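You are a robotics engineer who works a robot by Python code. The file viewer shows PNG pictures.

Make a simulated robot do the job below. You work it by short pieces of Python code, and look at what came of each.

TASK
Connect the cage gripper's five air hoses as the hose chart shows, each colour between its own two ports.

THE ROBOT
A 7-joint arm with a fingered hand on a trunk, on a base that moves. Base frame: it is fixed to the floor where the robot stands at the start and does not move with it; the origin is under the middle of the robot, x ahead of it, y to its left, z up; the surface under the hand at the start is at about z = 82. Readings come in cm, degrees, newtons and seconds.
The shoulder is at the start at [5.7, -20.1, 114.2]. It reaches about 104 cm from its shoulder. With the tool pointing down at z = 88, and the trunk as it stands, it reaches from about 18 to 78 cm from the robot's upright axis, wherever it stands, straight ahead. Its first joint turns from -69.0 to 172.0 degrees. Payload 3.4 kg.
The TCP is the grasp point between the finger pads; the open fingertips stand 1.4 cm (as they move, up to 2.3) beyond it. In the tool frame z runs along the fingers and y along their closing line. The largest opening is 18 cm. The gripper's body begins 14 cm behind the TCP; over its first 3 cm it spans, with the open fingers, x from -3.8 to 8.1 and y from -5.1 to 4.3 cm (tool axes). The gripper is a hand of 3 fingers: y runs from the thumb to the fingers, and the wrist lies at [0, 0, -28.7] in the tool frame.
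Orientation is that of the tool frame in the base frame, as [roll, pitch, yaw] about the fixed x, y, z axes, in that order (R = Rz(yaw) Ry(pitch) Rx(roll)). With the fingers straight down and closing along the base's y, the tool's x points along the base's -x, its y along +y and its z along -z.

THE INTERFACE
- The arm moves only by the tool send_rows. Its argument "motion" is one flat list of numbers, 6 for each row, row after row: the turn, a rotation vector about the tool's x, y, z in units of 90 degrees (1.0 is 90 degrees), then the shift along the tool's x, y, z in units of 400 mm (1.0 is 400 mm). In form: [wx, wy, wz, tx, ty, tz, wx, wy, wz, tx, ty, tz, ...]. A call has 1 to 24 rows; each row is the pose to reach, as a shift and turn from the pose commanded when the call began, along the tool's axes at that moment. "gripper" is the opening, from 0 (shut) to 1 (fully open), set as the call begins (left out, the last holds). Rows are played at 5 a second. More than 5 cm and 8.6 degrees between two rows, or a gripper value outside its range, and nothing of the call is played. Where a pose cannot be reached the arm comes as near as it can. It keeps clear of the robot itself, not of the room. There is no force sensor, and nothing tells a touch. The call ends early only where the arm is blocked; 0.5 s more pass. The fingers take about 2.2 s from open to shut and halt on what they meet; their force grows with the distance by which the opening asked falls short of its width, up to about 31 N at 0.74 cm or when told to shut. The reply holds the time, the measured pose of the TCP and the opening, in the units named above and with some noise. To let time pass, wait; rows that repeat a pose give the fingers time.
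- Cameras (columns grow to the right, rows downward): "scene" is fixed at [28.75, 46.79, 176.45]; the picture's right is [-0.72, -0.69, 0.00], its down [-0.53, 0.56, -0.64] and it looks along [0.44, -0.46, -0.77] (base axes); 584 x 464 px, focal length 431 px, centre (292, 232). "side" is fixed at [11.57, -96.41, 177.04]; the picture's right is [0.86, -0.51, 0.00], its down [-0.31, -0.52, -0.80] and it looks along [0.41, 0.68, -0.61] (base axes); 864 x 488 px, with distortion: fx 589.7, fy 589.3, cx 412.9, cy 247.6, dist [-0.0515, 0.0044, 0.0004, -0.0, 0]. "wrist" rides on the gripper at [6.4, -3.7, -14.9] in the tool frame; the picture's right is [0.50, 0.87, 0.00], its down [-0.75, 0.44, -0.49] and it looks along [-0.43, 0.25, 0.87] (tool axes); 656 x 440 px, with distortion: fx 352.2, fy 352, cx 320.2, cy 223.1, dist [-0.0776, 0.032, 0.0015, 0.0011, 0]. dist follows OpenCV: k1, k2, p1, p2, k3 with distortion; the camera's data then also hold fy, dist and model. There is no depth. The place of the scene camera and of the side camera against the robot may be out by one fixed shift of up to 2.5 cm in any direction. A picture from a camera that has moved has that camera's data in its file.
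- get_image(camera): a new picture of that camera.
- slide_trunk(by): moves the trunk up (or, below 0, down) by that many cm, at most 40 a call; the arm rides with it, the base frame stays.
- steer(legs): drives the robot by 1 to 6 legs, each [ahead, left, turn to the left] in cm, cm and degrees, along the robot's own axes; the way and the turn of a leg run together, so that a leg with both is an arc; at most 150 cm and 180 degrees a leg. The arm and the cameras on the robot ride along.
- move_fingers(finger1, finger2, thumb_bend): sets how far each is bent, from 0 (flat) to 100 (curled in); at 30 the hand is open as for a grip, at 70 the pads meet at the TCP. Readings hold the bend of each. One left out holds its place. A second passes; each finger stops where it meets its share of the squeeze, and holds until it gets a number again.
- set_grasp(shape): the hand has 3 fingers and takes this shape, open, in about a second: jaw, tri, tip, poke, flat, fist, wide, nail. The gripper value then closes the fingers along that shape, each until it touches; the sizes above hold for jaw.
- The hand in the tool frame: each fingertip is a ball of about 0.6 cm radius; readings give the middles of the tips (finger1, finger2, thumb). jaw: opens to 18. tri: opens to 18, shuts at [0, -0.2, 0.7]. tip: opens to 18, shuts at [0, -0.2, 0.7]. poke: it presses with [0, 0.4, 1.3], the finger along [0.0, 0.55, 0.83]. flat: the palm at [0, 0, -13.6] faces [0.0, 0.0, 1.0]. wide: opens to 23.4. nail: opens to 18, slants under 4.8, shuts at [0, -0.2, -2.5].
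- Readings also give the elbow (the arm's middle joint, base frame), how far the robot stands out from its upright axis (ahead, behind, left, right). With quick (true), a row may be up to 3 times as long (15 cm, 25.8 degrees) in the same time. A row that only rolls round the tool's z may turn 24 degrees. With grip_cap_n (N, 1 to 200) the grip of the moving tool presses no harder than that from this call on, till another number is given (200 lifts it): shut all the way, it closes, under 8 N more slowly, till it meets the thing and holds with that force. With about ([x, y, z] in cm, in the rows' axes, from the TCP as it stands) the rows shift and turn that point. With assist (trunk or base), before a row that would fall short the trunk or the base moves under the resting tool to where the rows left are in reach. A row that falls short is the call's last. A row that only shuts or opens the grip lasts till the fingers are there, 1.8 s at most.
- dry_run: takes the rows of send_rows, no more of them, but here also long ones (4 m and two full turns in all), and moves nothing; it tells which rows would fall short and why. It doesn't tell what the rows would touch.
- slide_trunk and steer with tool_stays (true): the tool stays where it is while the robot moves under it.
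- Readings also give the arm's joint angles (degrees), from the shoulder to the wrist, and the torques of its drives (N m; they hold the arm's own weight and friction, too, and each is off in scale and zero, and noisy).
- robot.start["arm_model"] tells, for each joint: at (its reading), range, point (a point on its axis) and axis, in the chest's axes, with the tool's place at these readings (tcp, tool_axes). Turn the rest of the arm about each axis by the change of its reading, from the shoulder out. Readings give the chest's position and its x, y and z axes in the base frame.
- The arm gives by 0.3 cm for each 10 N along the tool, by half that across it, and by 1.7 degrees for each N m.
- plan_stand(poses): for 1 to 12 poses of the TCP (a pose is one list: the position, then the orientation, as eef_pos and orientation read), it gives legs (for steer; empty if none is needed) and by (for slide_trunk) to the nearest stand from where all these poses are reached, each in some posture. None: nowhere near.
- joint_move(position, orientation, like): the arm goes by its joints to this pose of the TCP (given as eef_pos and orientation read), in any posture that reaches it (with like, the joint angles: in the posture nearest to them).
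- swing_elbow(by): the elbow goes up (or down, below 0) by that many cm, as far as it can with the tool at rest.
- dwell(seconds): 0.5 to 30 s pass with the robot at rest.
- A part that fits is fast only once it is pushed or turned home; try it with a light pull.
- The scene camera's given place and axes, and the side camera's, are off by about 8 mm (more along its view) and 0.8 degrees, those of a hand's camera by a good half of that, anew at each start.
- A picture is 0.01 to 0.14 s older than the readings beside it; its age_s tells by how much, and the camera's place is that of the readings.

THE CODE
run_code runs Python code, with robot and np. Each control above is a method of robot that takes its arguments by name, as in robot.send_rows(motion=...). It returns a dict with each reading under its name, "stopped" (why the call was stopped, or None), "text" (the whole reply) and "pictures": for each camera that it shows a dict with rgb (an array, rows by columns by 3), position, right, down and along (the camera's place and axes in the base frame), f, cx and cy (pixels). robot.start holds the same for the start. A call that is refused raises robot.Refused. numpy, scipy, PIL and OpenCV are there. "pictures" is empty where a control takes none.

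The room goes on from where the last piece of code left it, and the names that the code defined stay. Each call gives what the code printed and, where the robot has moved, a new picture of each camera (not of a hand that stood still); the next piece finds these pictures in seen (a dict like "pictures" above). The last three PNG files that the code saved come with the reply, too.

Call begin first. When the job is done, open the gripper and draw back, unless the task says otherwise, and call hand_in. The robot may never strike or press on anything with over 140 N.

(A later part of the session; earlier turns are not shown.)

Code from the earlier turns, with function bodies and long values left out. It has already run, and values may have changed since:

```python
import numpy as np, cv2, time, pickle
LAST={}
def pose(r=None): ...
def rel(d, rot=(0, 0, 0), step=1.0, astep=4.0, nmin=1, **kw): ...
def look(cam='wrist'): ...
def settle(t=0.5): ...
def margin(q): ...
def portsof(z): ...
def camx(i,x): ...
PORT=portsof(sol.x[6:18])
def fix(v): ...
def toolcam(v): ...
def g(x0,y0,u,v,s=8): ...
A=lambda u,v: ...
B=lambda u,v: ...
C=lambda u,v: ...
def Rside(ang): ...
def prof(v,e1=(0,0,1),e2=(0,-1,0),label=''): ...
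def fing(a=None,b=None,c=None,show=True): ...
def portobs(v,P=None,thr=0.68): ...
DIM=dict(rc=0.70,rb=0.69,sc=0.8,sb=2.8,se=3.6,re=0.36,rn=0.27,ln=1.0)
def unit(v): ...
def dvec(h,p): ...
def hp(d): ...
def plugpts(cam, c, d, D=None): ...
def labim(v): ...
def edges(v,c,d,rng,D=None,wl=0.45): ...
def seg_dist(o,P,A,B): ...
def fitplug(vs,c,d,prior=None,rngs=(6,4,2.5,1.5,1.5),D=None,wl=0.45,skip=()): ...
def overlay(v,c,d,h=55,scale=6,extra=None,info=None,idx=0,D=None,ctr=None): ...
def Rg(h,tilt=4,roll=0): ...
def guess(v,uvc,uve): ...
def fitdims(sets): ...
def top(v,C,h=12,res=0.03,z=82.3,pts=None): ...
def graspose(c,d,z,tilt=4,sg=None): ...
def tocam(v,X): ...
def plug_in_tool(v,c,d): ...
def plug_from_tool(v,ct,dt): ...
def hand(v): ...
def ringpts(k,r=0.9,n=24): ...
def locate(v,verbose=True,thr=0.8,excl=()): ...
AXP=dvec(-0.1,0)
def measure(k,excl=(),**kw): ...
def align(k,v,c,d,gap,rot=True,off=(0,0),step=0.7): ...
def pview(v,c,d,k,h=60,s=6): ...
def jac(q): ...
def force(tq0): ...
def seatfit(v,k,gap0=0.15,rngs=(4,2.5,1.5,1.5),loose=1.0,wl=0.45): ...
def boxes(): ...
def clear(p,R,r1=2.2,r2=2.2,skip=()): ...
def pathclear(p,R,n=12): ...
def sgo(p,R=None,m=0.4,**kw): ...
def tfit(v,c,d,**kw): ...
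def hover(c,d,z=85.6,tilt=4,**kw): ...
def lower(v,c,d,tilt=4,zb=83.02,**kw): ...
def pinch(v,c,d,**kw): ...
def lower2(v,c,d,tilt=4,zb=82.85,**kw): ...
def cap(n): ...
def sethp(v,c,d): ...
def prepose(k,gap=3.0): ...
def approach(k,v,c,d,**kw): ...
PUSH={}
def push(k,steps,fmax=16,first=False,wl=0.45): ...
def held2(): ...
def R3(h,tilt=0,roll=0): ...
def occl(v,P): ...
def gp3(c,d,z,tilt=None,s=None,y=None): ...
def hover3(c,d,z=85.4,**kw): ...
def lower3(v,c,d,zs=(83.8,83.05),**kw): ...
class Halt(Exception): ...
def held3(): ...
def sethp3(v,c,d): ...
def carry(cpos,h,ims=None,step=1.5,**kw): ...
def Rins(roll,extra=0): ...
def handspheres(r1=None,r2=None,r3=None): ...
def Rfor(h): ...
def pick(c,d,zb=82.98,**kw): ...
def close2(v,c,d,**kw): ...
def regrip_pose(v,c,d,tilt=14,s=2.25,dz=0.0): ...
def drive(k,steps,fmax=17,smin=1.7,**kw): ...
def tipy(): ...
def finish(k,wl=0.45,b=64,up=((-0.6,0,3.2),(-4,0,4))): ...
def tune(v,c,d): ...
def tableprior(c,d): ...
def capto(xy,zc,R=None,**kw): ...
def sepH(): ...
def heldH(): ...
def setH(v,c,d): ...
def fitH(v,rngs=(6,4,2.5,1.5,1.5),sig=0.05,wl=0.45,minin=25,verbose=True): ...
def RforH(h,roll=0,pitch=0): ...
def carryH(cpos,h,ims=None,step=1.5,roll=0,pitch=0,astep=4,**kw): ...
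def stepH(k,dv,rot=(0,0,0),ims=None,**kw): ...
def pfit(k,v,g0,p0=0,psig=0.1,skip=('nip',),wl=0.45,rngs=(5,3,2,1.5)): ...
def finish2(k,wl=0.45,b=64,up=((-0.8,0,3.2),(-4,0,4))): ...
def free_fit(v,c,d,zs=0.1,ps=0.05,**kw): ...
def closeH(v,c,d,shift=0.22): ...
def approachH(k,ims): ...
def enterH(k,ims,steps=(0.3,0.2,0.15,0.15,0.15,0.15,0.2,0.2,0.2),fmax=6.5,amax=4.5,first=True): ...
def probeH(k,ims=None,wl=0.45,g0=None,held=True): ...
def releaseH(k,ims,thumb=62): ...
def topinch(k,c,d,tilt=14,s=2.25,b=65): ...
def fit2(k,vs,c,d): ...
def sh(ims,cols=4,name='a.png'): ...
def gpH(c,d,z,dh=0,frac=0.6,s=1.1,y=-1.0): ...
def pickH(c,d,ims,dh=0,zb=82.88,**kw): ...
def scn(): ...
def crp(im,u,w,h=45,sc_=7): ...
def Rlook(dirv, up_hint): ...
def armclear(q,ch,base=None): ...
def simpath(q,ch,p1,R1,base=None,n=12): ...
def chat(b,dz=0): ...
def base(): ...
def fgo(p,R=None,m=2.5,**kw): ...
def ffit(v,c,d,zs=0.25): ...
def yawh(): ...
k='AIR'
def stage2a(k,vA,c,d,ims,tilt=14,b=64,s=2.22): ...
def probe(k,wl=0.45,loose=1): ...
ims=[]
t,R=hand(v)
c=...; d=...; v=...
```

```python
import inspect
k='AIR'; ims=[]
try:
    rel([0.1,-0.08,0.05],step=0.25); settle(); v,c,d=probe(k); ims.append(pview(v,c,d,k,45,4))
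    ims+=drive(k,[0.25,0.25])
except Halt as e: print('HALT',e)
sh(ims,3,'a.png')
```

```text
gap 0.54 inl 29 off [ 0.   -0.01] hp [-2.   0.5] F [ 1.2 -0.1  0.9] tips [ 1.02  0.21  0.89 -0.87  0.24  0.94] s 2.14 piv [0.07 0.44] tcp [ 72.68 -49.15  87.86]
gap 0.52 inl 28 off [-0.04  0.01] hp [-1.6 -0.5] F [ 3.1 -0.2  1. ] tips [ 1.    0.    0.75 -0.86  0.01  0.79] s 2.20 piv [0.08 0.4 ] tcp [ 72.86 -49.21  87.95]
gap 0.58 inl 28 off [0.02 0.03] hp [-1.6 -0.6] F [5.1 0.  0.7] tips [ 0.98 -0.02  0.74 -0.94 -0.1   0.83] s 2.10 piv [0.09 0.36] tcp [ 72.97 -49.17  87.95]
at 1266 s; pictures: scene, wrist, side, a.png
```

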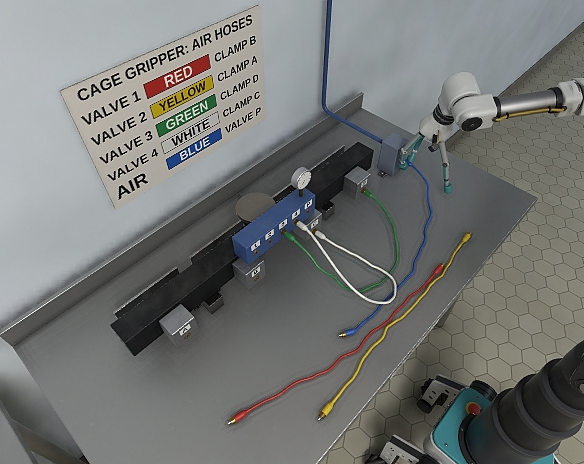

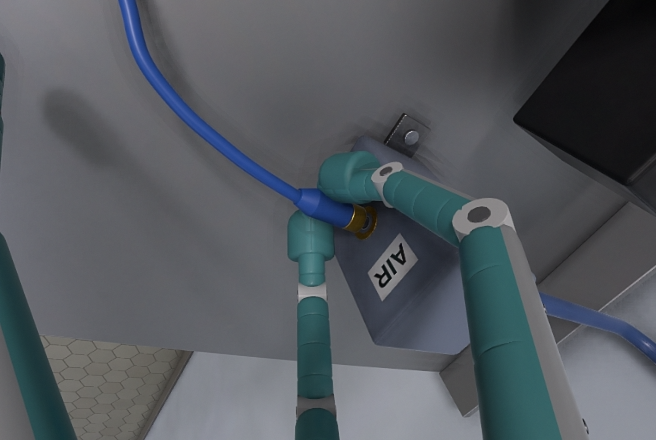

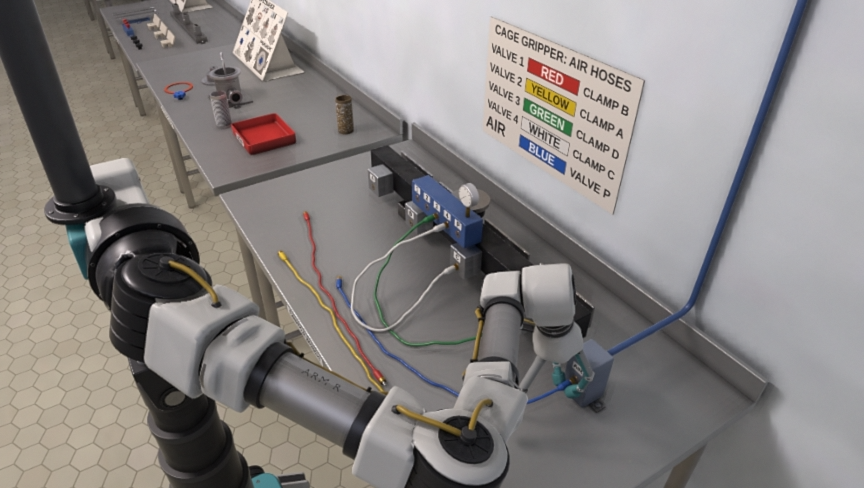

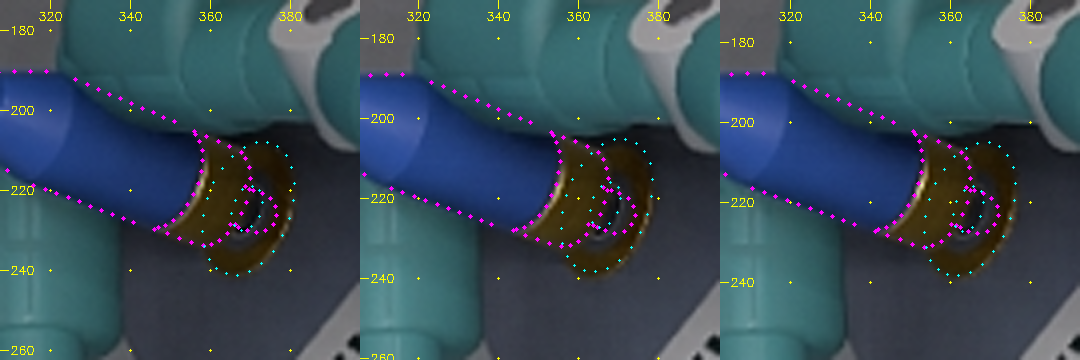

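```python
ims=[]
try:
    ims+=drive(k,[0.25,0.2,0.2])
except Halt as e: print('HALT',e)
sh(ims,3,'a.png')
```

```text
gap 0.60 inl 30 off [-0.04 -0.04] hp [-1.7  1.2] F [7.2 0.2 1.3] tips [ 1.05 -0.3   0.8  -0.88 -0.29  0.81] s 2.16 piv [0.08 0.33] tcp [ 73.15 -49.22  87.85]
gap 0.54 inl 29 off [-0.07 -0.01] hp [-2.8  0.4] F [7.9 0.2 1.3] tips [ 1.05 -0.3   0.8  -0.91 -0.4   0.64] s 2.12 piv [0.1  0.27] tcp [ 73.31 -49.21  87.88]
gap 0.29 inl 22 off [-0.05  0.1 ] hp [-1.4 -8.7] F [ 4.9 -0.1  5.9] tips [ 0.61 -0.46  0.64 -0.39 -0.48  0.52] s 2.18 piv [ 0.02 -0.41] tcp [ 73.7  -49.17  87.75]
grip changed
at 1270 s; pictures: scene, wrist, side, a.png
```

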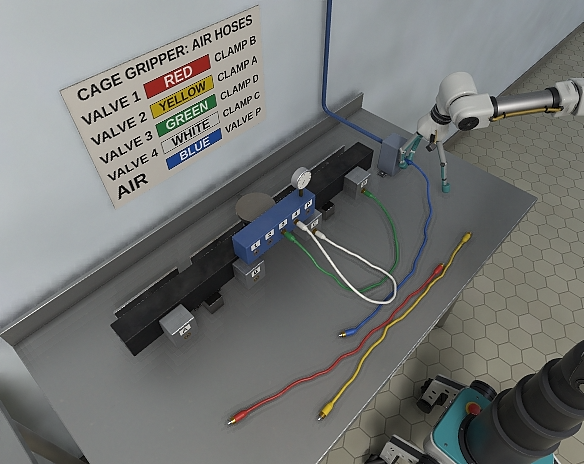

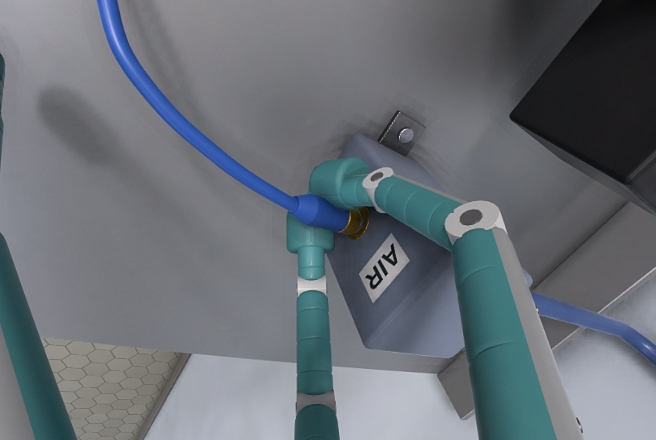

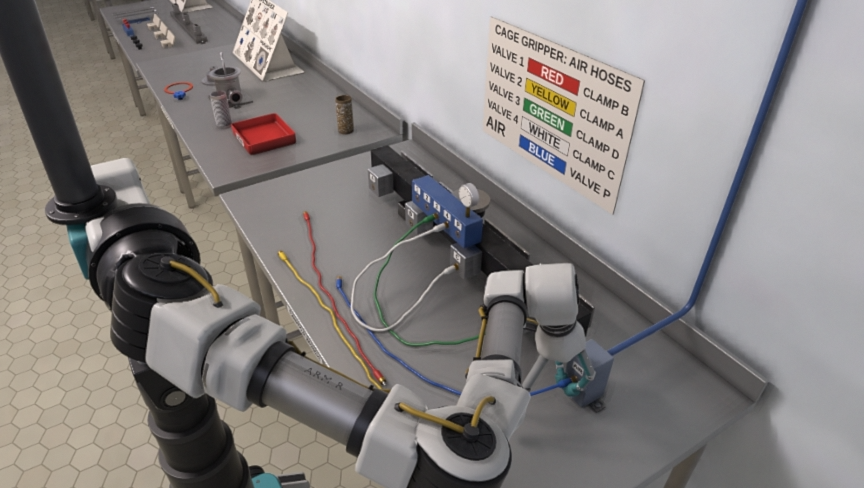

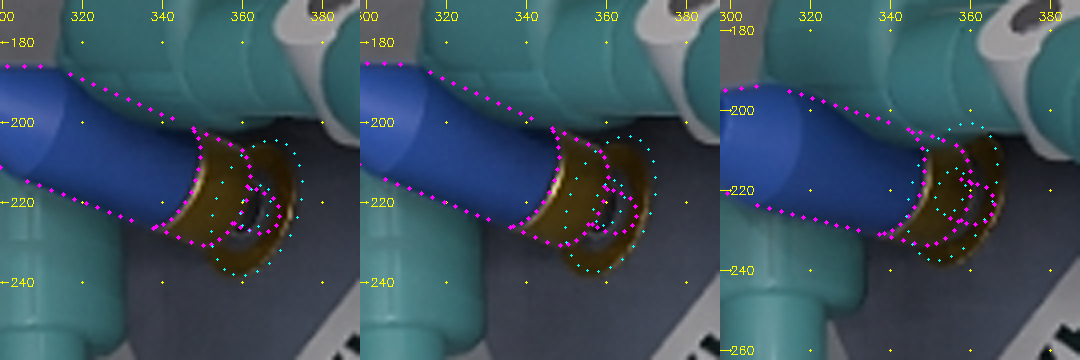

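```python
ims=[]
fing(68,68); rel([-0.3,0,0],step=0.25); fing(66,66); fing(64,64); settle()
v=locate(fix(look()),verbose=False,excl=(k,)); print(force(PUSH['tq0'])[:3])
for g0 in (0.05,0.3,0.55):
    c,d=pfit(k,v,g0,4); ims.append(pview(v,c,d,k,45,5))
sh(ims,3,'a.png')
```

```text
(68, 68, None) [[1.1, 0.56, 0.76], [-1.11, 0.5, 0.77], [-0.04, -13.85, -1.52]] [67.0, 67.0, 0.0] None
(66, 66, None) [[1.38, 0.75, 0.68], [-1.43, 0.77, 0.8], [-0.04, -13.85, -1.52]] [66.0, 66.0, 0.0] None
(64, 64, None) [[1.61, 1.0, 0.65], [-1.74, 0.99, 0.83], [-0.04, -13.85, -1.52]] [64.0, 64.0, 0.0] None
[0.027 0.154 0.257]
gap -0.24 off [-0.05  0.1 ] hp [ 1.1 10.4] inl 44 53 c [0.03 2.26 1.15] at y=.62 [0.   0.62 0.95]
gap 0.24 off [-0.07  0.  ] hp [-1.5  4.8] inl 35 45 c [0.02 1.77 1.11] at y=.62 [0.05 0.62 0.85]
gap 0.63 off [-0.05 -0.03] hp [-1.3  5.4] inl 58 60 c [0.03 1.39 1.01] at y=.62 [0.04 0.62 0.85]
at 1274 s; pictures: scene, wrist, side, a.png
```

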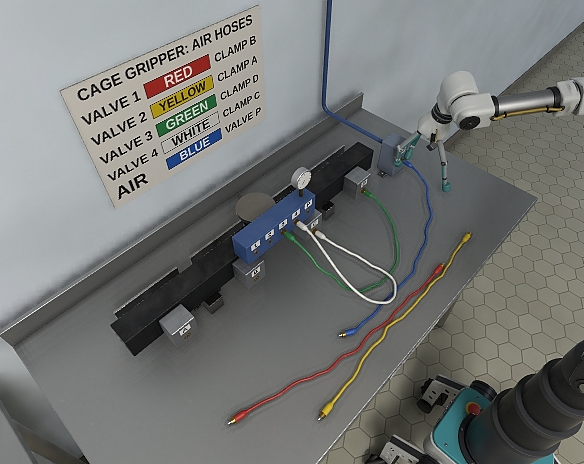

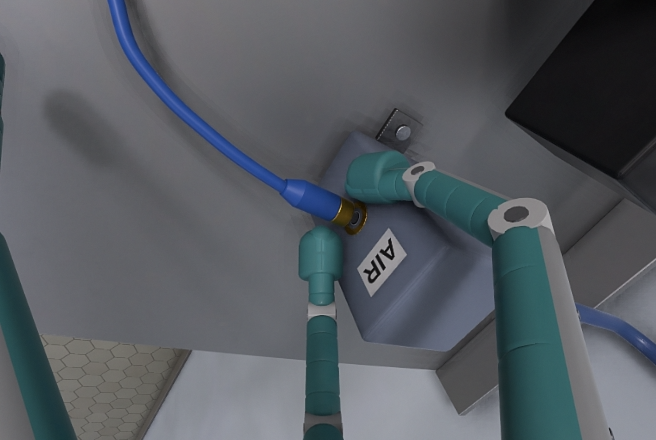

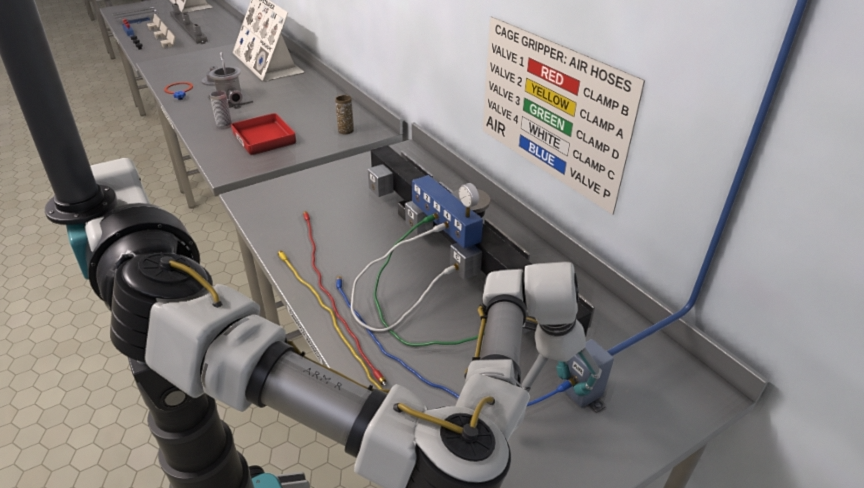

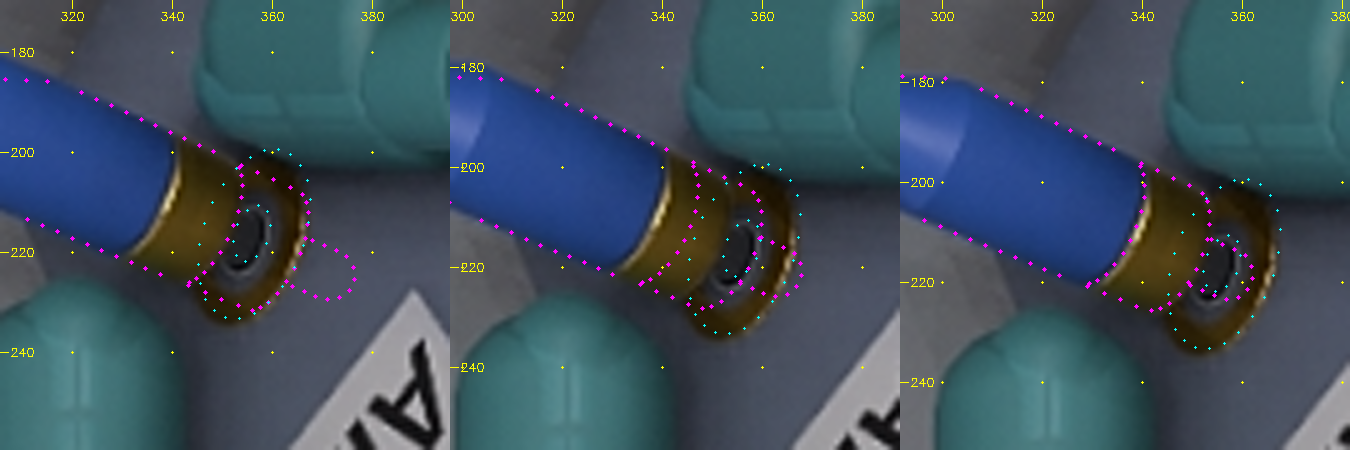

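```python
ims=[]
c,d=pfit(k,v,0.6,5); v0=v
ct,dt=plug_in_tool(v,c,d); t,Rh=hand(v); print(t,Rh,ct,dt)
g=c-d*2.2; p=g-Rh@np.array([0,0.62,0.75]); print('move',p-t)
rel(p-t,step=0.4); settle(); v=locate(fix(look()),verbose=False,excl=(k,))
c,d=pfit(k,v,0.6,5); ims.append(pview(v,c,d,k,60,5)); print(hand(v)[0],LAST['fingertips'])
c,d=fit2(k,[v0,v],c,d); ims.append(pview(v,c,d,k,60,5))
sh(ims,2,'a.png')
```

```text
gap 0.63 off [-0.05 -0.03] hp [-1.2  5.5] inl 58 60 c [0.03 1.39 1.01] at y=.62 [0.04 0.62 0.86]
[ 73.551 -49.237  88.071] [[ 0.001  0.955  0.296]
 [ 1.    -0.001 -0.   ]
 [-0.     0.296 -0.955]] [0.028 1.387 1.015] [-0.02   0.979  0.203]
move [-1.378  0.074 -0.235]
gap 0.50 off [-0.08 -0.05] hp [-0.5  6.9] inl 58 60 c [-0.04  2.85  1.21] at y=.62 [-0.02  0.62  0.81]
[ 72.232 -49.189  87.805] [[1.61, 1.0, 0.65], [-1.74, 0.99, 0.83], [-0.04, -13.85, -1.52]]
gap 0.62 off [-0.06 -0.03] hp [-1.6  4.8] inl 101 120 c [-0.03  2.73  1.16] at y=.62 [0.03 0.62 0.69]
at 1276 s; pictures: scene, wrist, side, a.png
```

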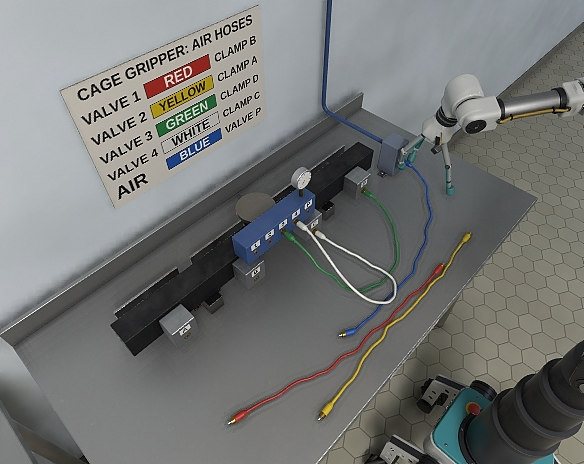

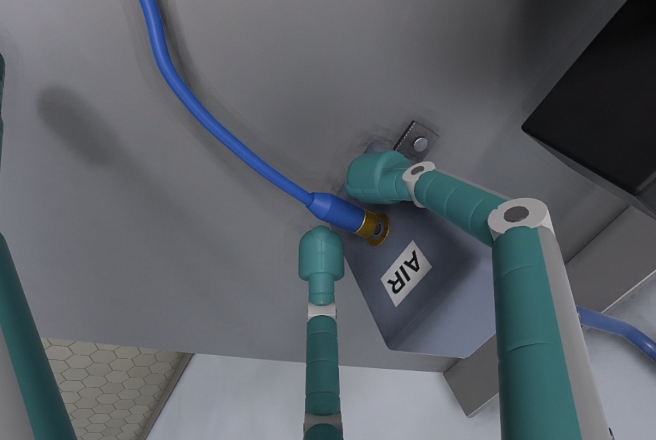

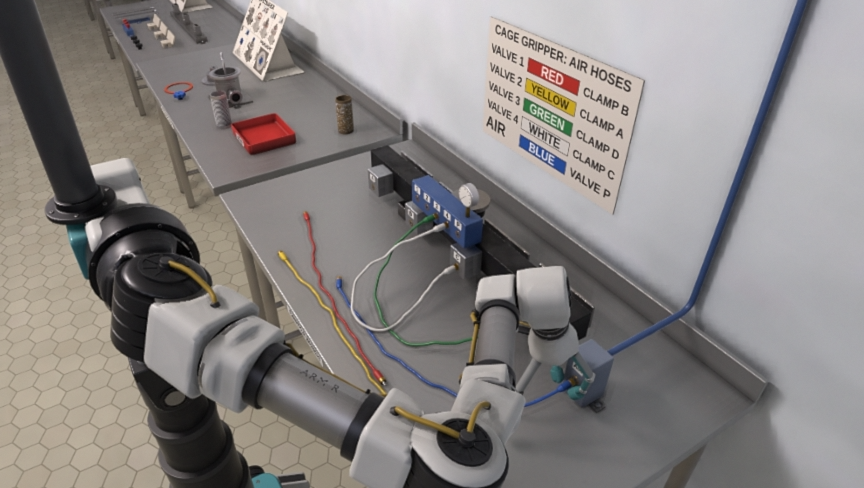

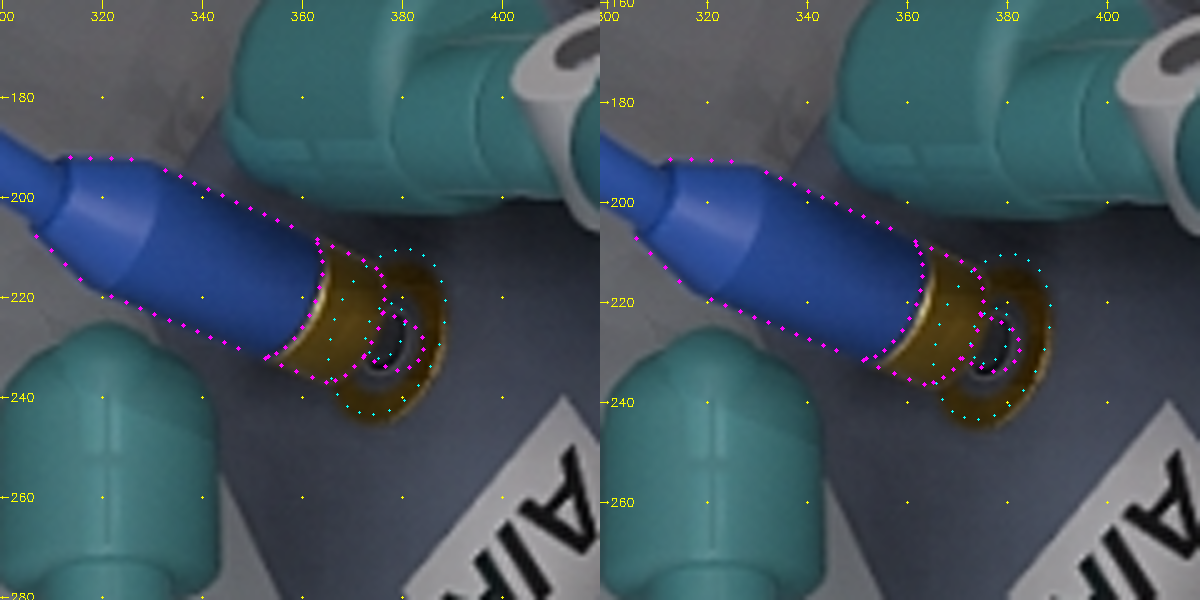

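```python
ims=[]
rel([0,0.0,-0.1],step=0.3); settle(); v=locate(fix(look()),verbose=False,excl=(k,)); c,d=pfit(k,v,0.6,5); print(hand(v)[0])
PUSH['tq0']=np.array(LAST['joint torques']); fing(70,70); settle(); v,c,d=probe(k); ims.append(pview(v,c,d,k,45,5))
rel([0.2,0,0.22],step=0.25); settle(); v,c,d=probe(k); ims.append(pview(v,c,d,k,45,5))
sh(ims,2,'a.png')
```

```text
gap 0.55 off [-0.04 -0.08] hp [-0.8  6.5] inl 57 60 c [-0.08  2.92  1.07] at y=.62 [-0.05  0.62  0.63]
[ 72.155 -49.107  87.606]
(70, 70, None) [[0.99, 0.38, 0.88], [-1.08, 0.36, 0.8], [-0.04, -13.85, -1.52]] [68.0, 68.0, 0.0] None
gap 0.68 inl 28 off [-0.01 -0.08] hp [-1.7  5.4] F [-3.9 -0.5 -0.1] tips [ 0.99  0.38  0.88 -1.08  0.36  0.8 ] s 2.24 piv [0.03 0.62] tcp [ 72.31 -49.13  87.72]
gap 0.67 inl 28 off [ 0.02 -0.1 ] hp [-0.3  4.9] F [-1.2 -0.1  1.5] tips [ 1.07  0.31  0.89 -1.11  0.29  0.86] s 2.23 piv [0.01 0.65] tcp [ 72.38 -49.13  87.77]
at 1280 s; pictures: scene, wrist, side, a.png
```

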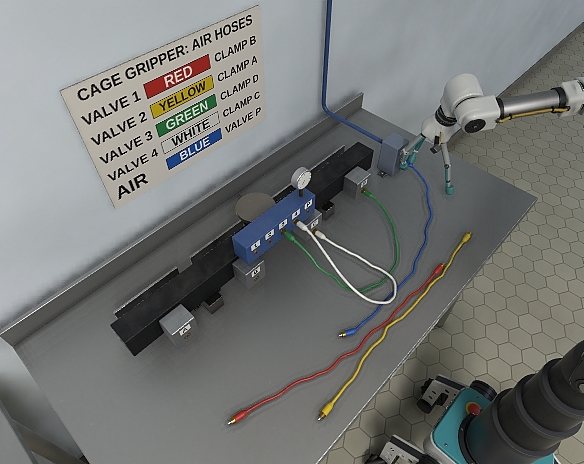

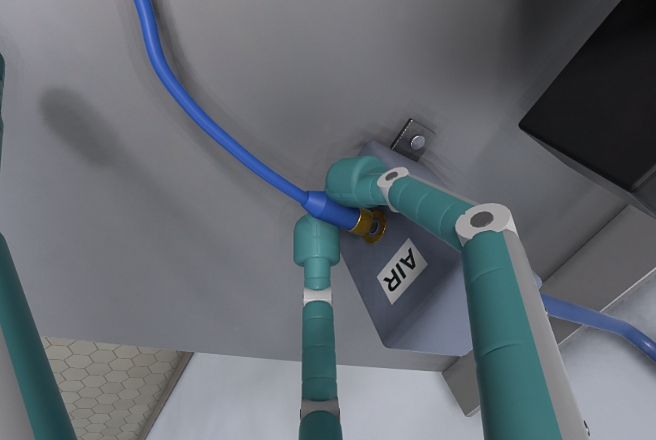

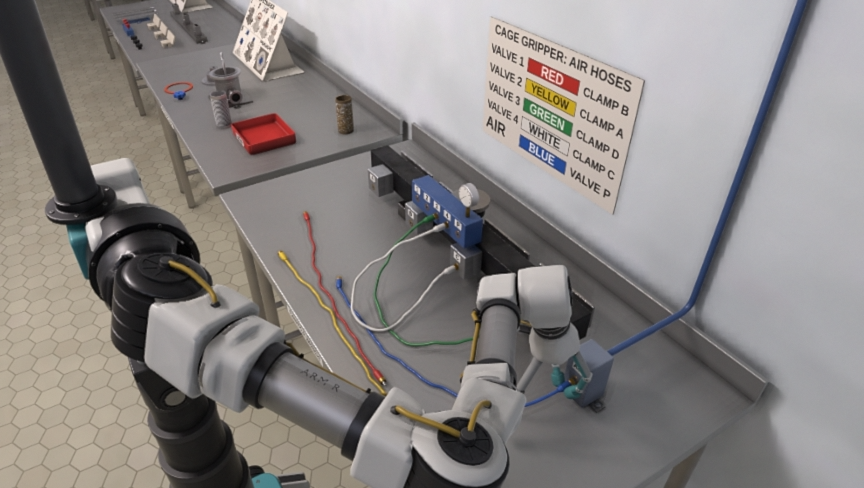

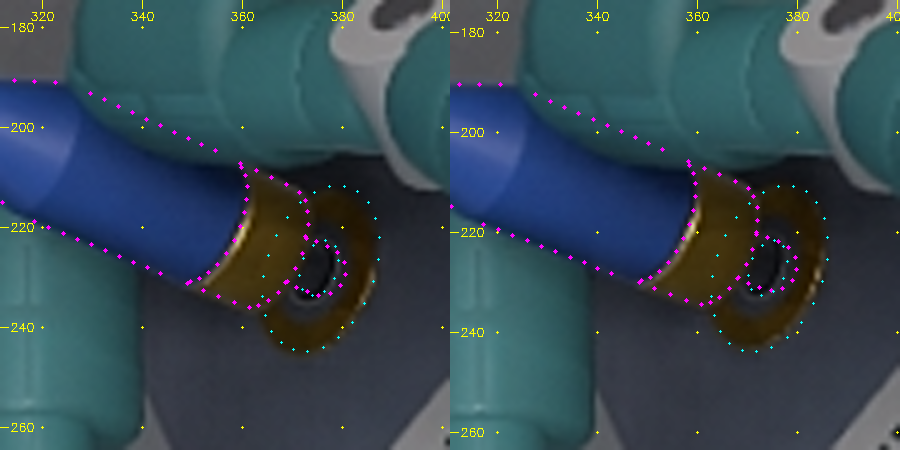

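```python
ims=[]
rel([0.3,0,0.2],step=0.25); settle(); v,c,d=probe(k); ims.append(pview(v,c,d,k,45,4))
ims+=drive(k,[0.3,0.25])
sh(ims,3,'a.png')
```

```text
gap 0.62 inl 28 off [ 0.05 -0.07] hp [-1.7  2.5] F [2.1 0.1 1.1] tips [ 0.94  0.13  0.89 -0.99  0.11  0.88] s 2.17 piv [0.03 0.62] tcp [ 72.64 -49.07  87.93]
gap 0.54 inl 29 off [-0.02 -0.04] hp [-2.7  2.7] F [3.9 0.1 1.8] tips [ 1.08  0.01  0.8  -1.04 -0.07  0.8 ] s 2.14 piv [0.03 0.64] tcp [ 72.89 -49.11  88.02]
gap 0.61 inl 19 off [-0.01 -0.02] hp [-1.6  1.7] F [ 6.  -0.   1.6] tips [ 1.13 -0.11  0.86 -1.01 -0.18  0.82] s 2.13 piv [-0.17  0.55] tcp [ 72.97 -48.93  88.02]
at 1283 s; pictures: scene, wrist, side, a.png
```

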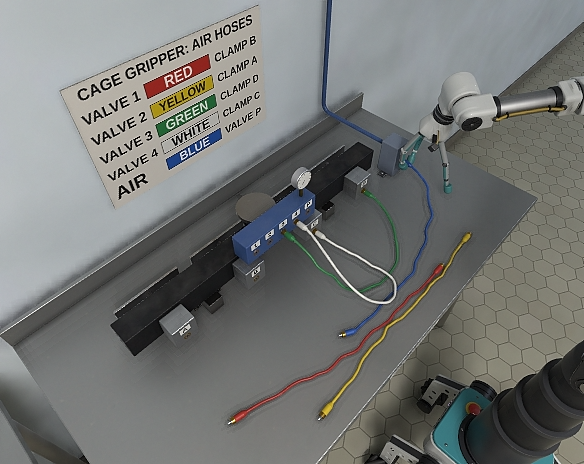

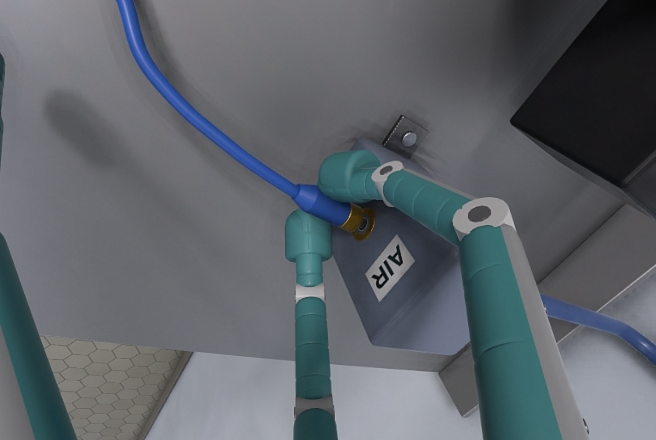

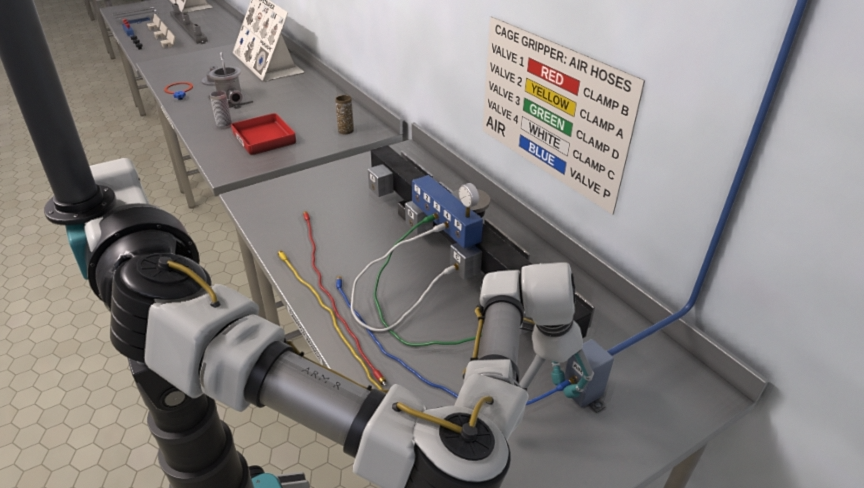

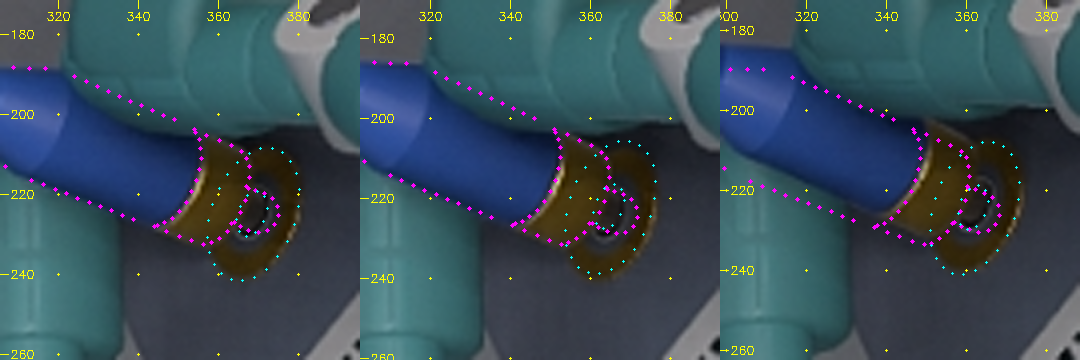

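```python
ims=[]
rel([0.25,-0.05,0.0],step=0.25); settle(); v,c,d=probe(k); ims.append(pview(v,c,d,k,45,4))
ims+=drive(k,[0.25,0.2])
sh(ims,3,'a.png')
```

```text
gap 0.58 inl 30 off [ 0.   -0.05] hp [-3.2  2.7] F [ 7.5 -0.1  2. ] tips [ 1.1  -0.33  0.8  -0.93 -0.31  0.69] s 2.12 piv [0.12 0.55] tcp [ 73.19 -49.15  88.  ]
gap 0.54 inl 29 off [ 0.03 -0.03] hp [-3.4  2.6] F [ 9.3 -0.1  2. ] tips [ 1.1  -0.39  0.77 -0.84 -0.41  0.77] s 2.06 piv [0.09 0.57] tcp [ 73.36 -49.09  88.06]
gap 0.46 inl 26 off [-0.03 -0.03] hp [-3.5  3.2] F [ 9.8 -0.1  1.8] tips [ 1.1  -0.47  0.82 -0.84 -0.41  0.77] s 2.04 piv [0.09 0.53] tcp [ 73.52 -49.14  88.03]
at 1287 s; pictures: scene, wrist, side, a.png
```

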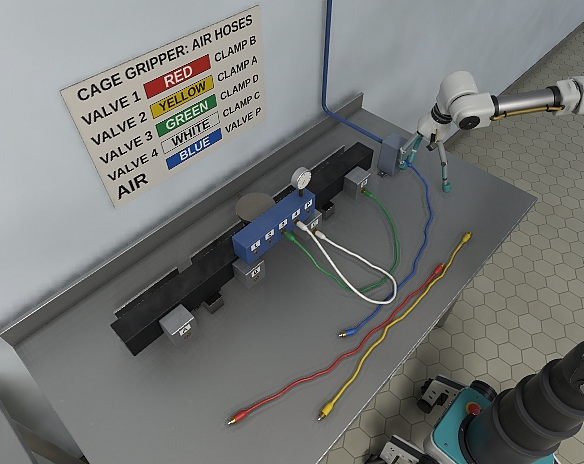

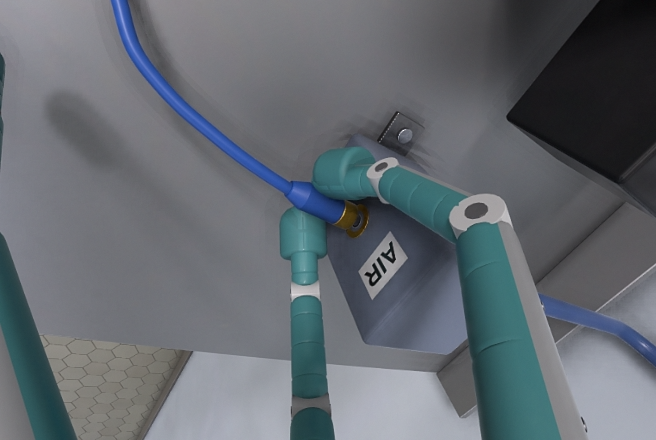

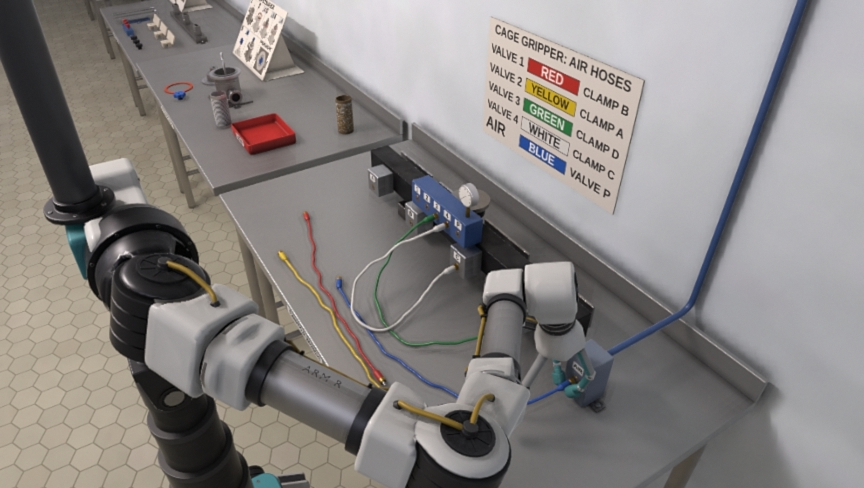

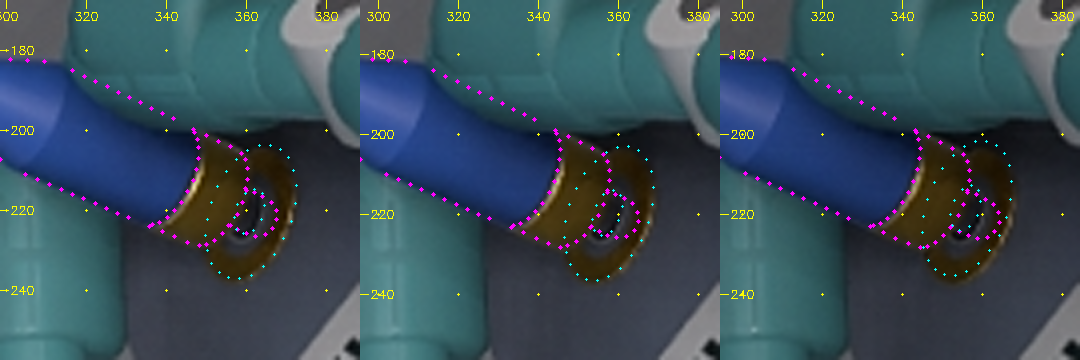

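```python
ims=[]
rel([0.1,-0.13,0.05],step=0.25); settle(); v,c,d=probe(k); ims.append(pview(v,c,d,k,45,4))
if PUSH['gap']>0.2 and held2(): ims+=drive(k,[0.2,0.2])
sh(ims,3,'a.png')
```

```text
gap 0.44 inl 29 off [-0.04 -0.01] hp [-2.   1.9] F [10.1 -0.9  2.6] tips [ 1.23 -0.47  0.77 -0.84 -0.62  0.68] s 2.05 piv [0.14 0.5 ] tcp [ 73.62 -49.26  88.09]
gap 0.44 inl 29 off [ 0.07 -0.05] hp [-1.8  2.8] F [11.1 -0.9  2.8] tips [ 1.17 -0.58  0.67 -0.95 -0.7   0.74] s 2.01 piv [0.19 0.42] tcp [ 73.79 -49.21  87.97]
gap 0.39 inl 30 off [ 0.   -0.04] hp [-2.1  1.7] F [11.6 -0.6  2.8] tips [ 1.17 -0.58  0.67 -0.83 -0.68  0.66] s 1.84 piv [0.18 0.41] tcp [ 73.99 -49.27  88.02]
at 1290 s; pictures: scene, wrist, side, a.png
```

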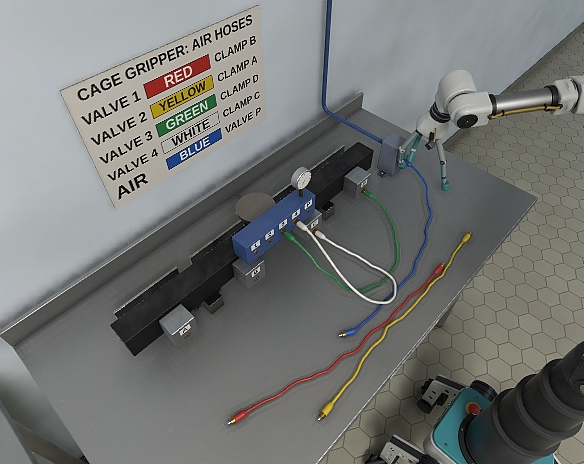

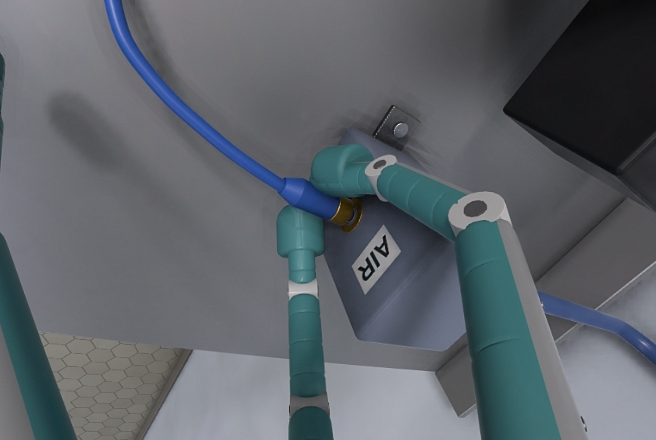

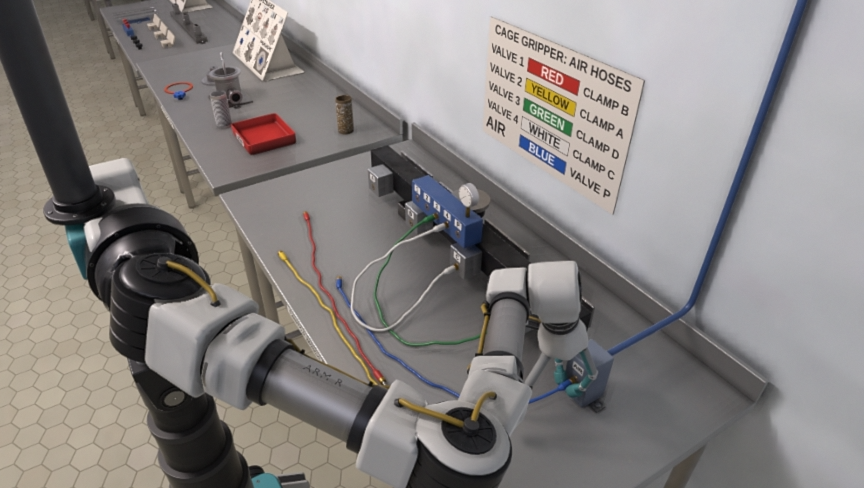

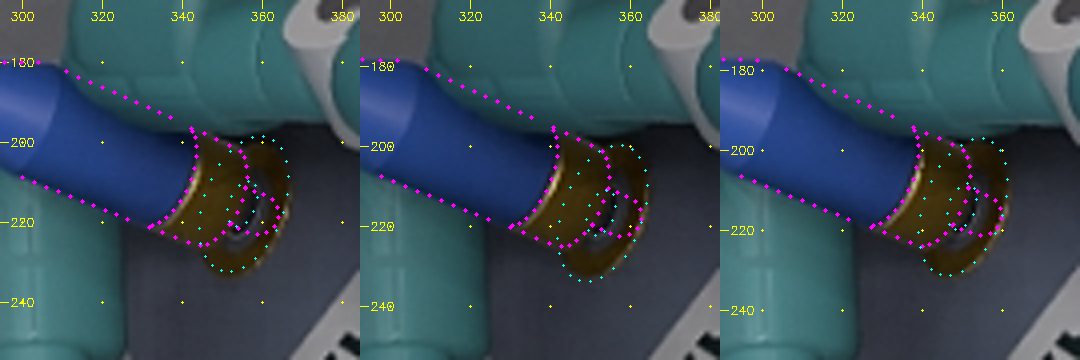

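```python
ims=[]
ims+=drive(k,[0.18,0.18],smin=1.5)
sh(ims,3,'a.png')
```

```text
gap 0.30 inl 34 off [0.05 0.08] hp [-3.1 -6.5] F [ 5.3 -0.6  8.6] tips [ 0.97 -0.42  0.73 -0.6  -0.58  0.6 ] s 1.53 piv [ 0.17 -0.16] tcp [ 74.39 -49.19  87.8 ]
grip changed
at 1291 s; pictures: scene, wrist, side, a.png
```

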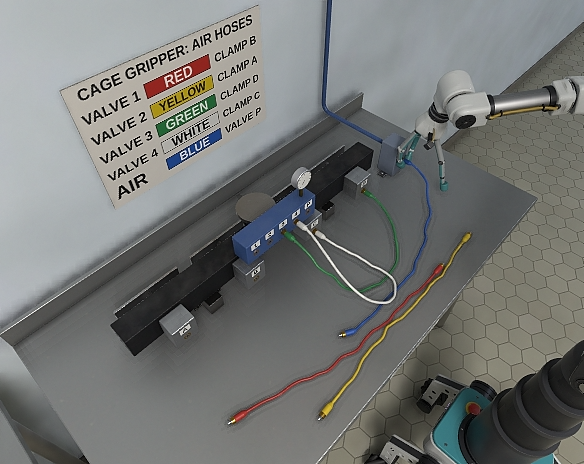

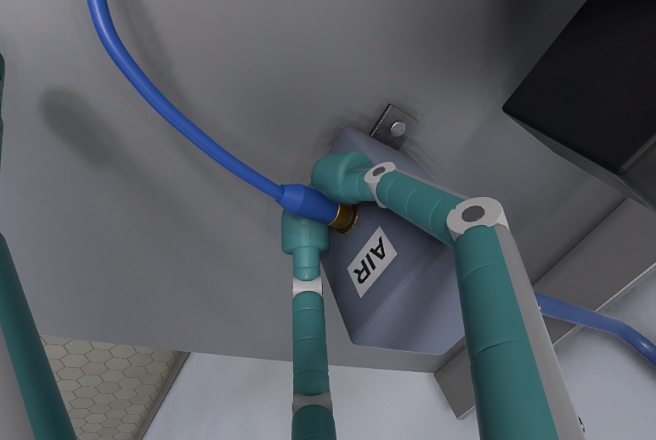

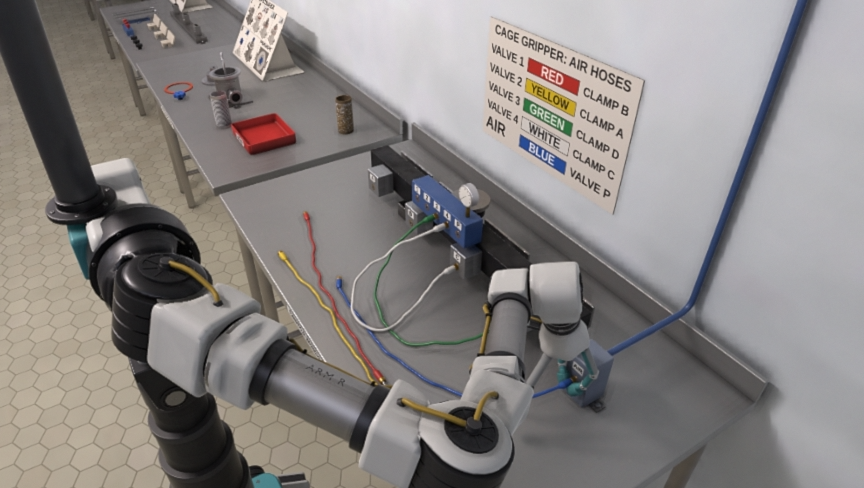

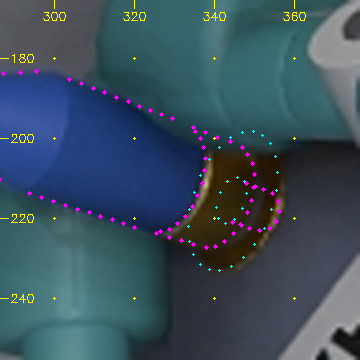

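```python
ims=[]
fing(68,68); rel([-0.7,0,0],step=0.25); fing(66,66); rel([-0.4,0,0],step=0.25); fing(64,64); settle()
v=locate(fix(look()),verbose=False,excl=(k,)); print(force(PUSH['tq0'])[:3],hand(v)[0])
for g0 in (0.05,0.3,0.55):
    c,d=pfit(k,v,g0,4); ims.append(pview(v,c,d,k,45,5))
sh(ims,3,'a.png')
```

```text
(68, 68, None) [[1.23, -0.24, 0.92], [-1.15, -0.26, 0.77], [-0.04, -13.85, -1.52]] [68.0, 69.0, 0.0] None
(66, 66, None) [[1.4, 0.78, 0.8], [-1.28, 0.79, 0.73], [-0.04, -13.85, -1.52]] [66.0, 66.0, 0.0] None
(64, 64, None) [[1.8, 0.84, 0.82], [-1.75, 1.01, 0.7], [-0.04, -13.85, -1.52]] [64.0, 64.0, 0.0] None
[-0.452  0.256  0.994] [ 73.497 -49.302  88.221]
gap 0.36 off [-0.02  0.06] hp [-1.1  2.1] inl 58 60 c [0.12 1.68 1.17] at y=.62 [0.14 0.62 0.89]
gap 0.35 off [-0.02  0.06] hp [-0.9  2.5] inl 58 60 c [0.13 1.69 1.17] at y=.62 [0.14 0.62 0.89]
gap 0.36 off [-0.02  0.06] hp [-1.1  2.1] inl 58 60 c [0.12 1.68 1.17] at y=.62 [0.14 0.62 0.88]
at 1297 s; pictures: scene, wrist, side, a.png
```

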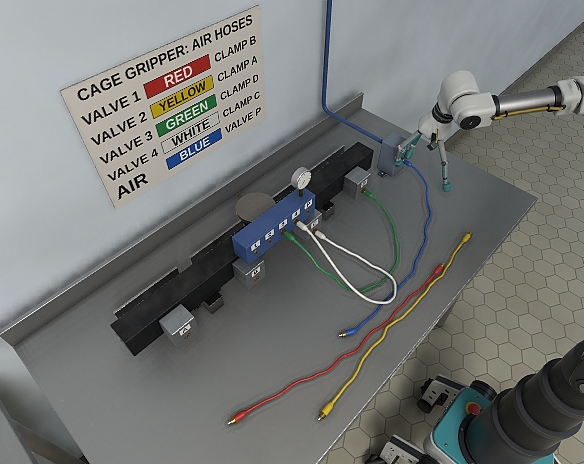

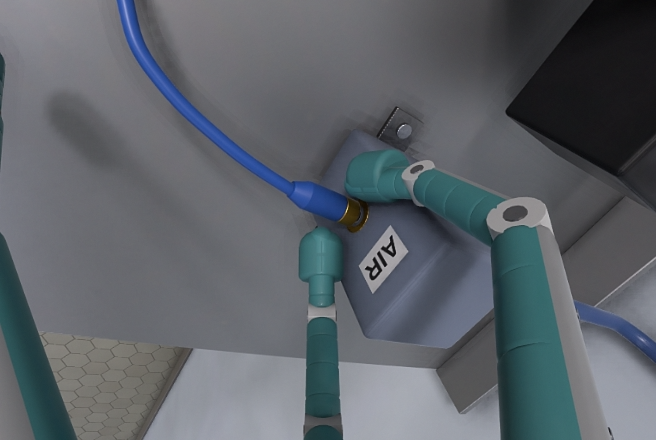

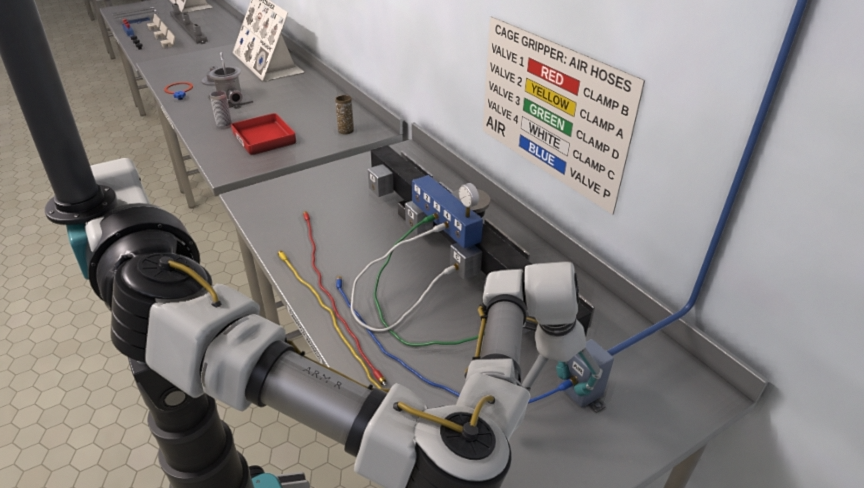

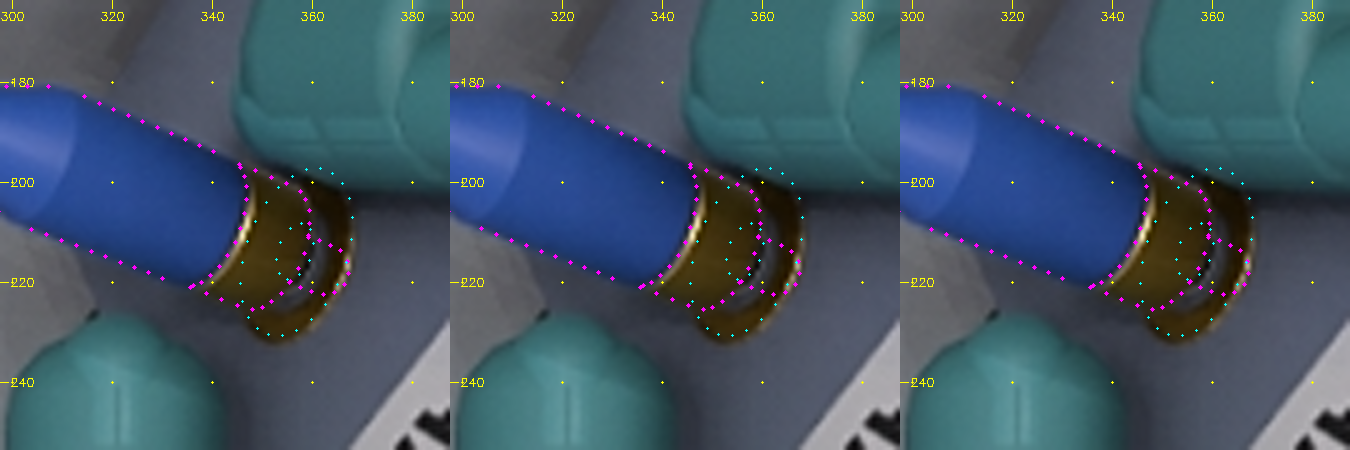

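```python
ims=[]
c,d=pfit(k,v,0.36,2); v0=v
ct,dt=plug_in_tool(v,c,d); t,Rh=hand(v)
g=c-d*2.25; p=g-Rh@np.array([0,0.62,0.78]); print('move',p-t)
rel(p-t,step=0.4); settle(); v=locate(fix(look()),verbose=False,excl=(k,))
c,d=pfit(k,v,0.36,2); ims.append(pview(v,c,d,k,45,5)); print(hand(v)[0],LAST['fingertips'])
for tl in (17,14,12): print(tl,clear(pose()[0]+[1.9,0,0],Rg(0,tl)))
sh(ims,2,'a.png')
```

```text
gap 0.36 off [-0.02  0.06] hp [-0.9  2.4] inl 58 60 c [0.13 1.69 1.17] at y=.62 [0.14 0.62 0.89]
move [-1.115  0.161 -0.15 ]
gap 0.21 off [ 0.02 -0.03] hp [0.  4.1] inl 58 60 c [-0.04  2.8   1.35] at y=.62 [-0.04  0.62  0.84]
[ 72.522 -49.095  87.962] [[1.8, 0.84, 0.82], [-1.75, 1.01, 0.7], [-0.04, -13.85, -1.52]]
17 [(-1.1, 'air', 2), (5.47, 'beam', 3), (10.27, 'clampD', 10)]
14 [(-1.1, 'air', 2), (5.29, 'beam', 7), (10.24, 'clampD', 10)]
12 [(-1.1, 'air', 2), (5.1, 'beam', 8), (10.22, 'clampD', 10)]
at 1299 s; pictures: scene, wrist, side, a.png
```

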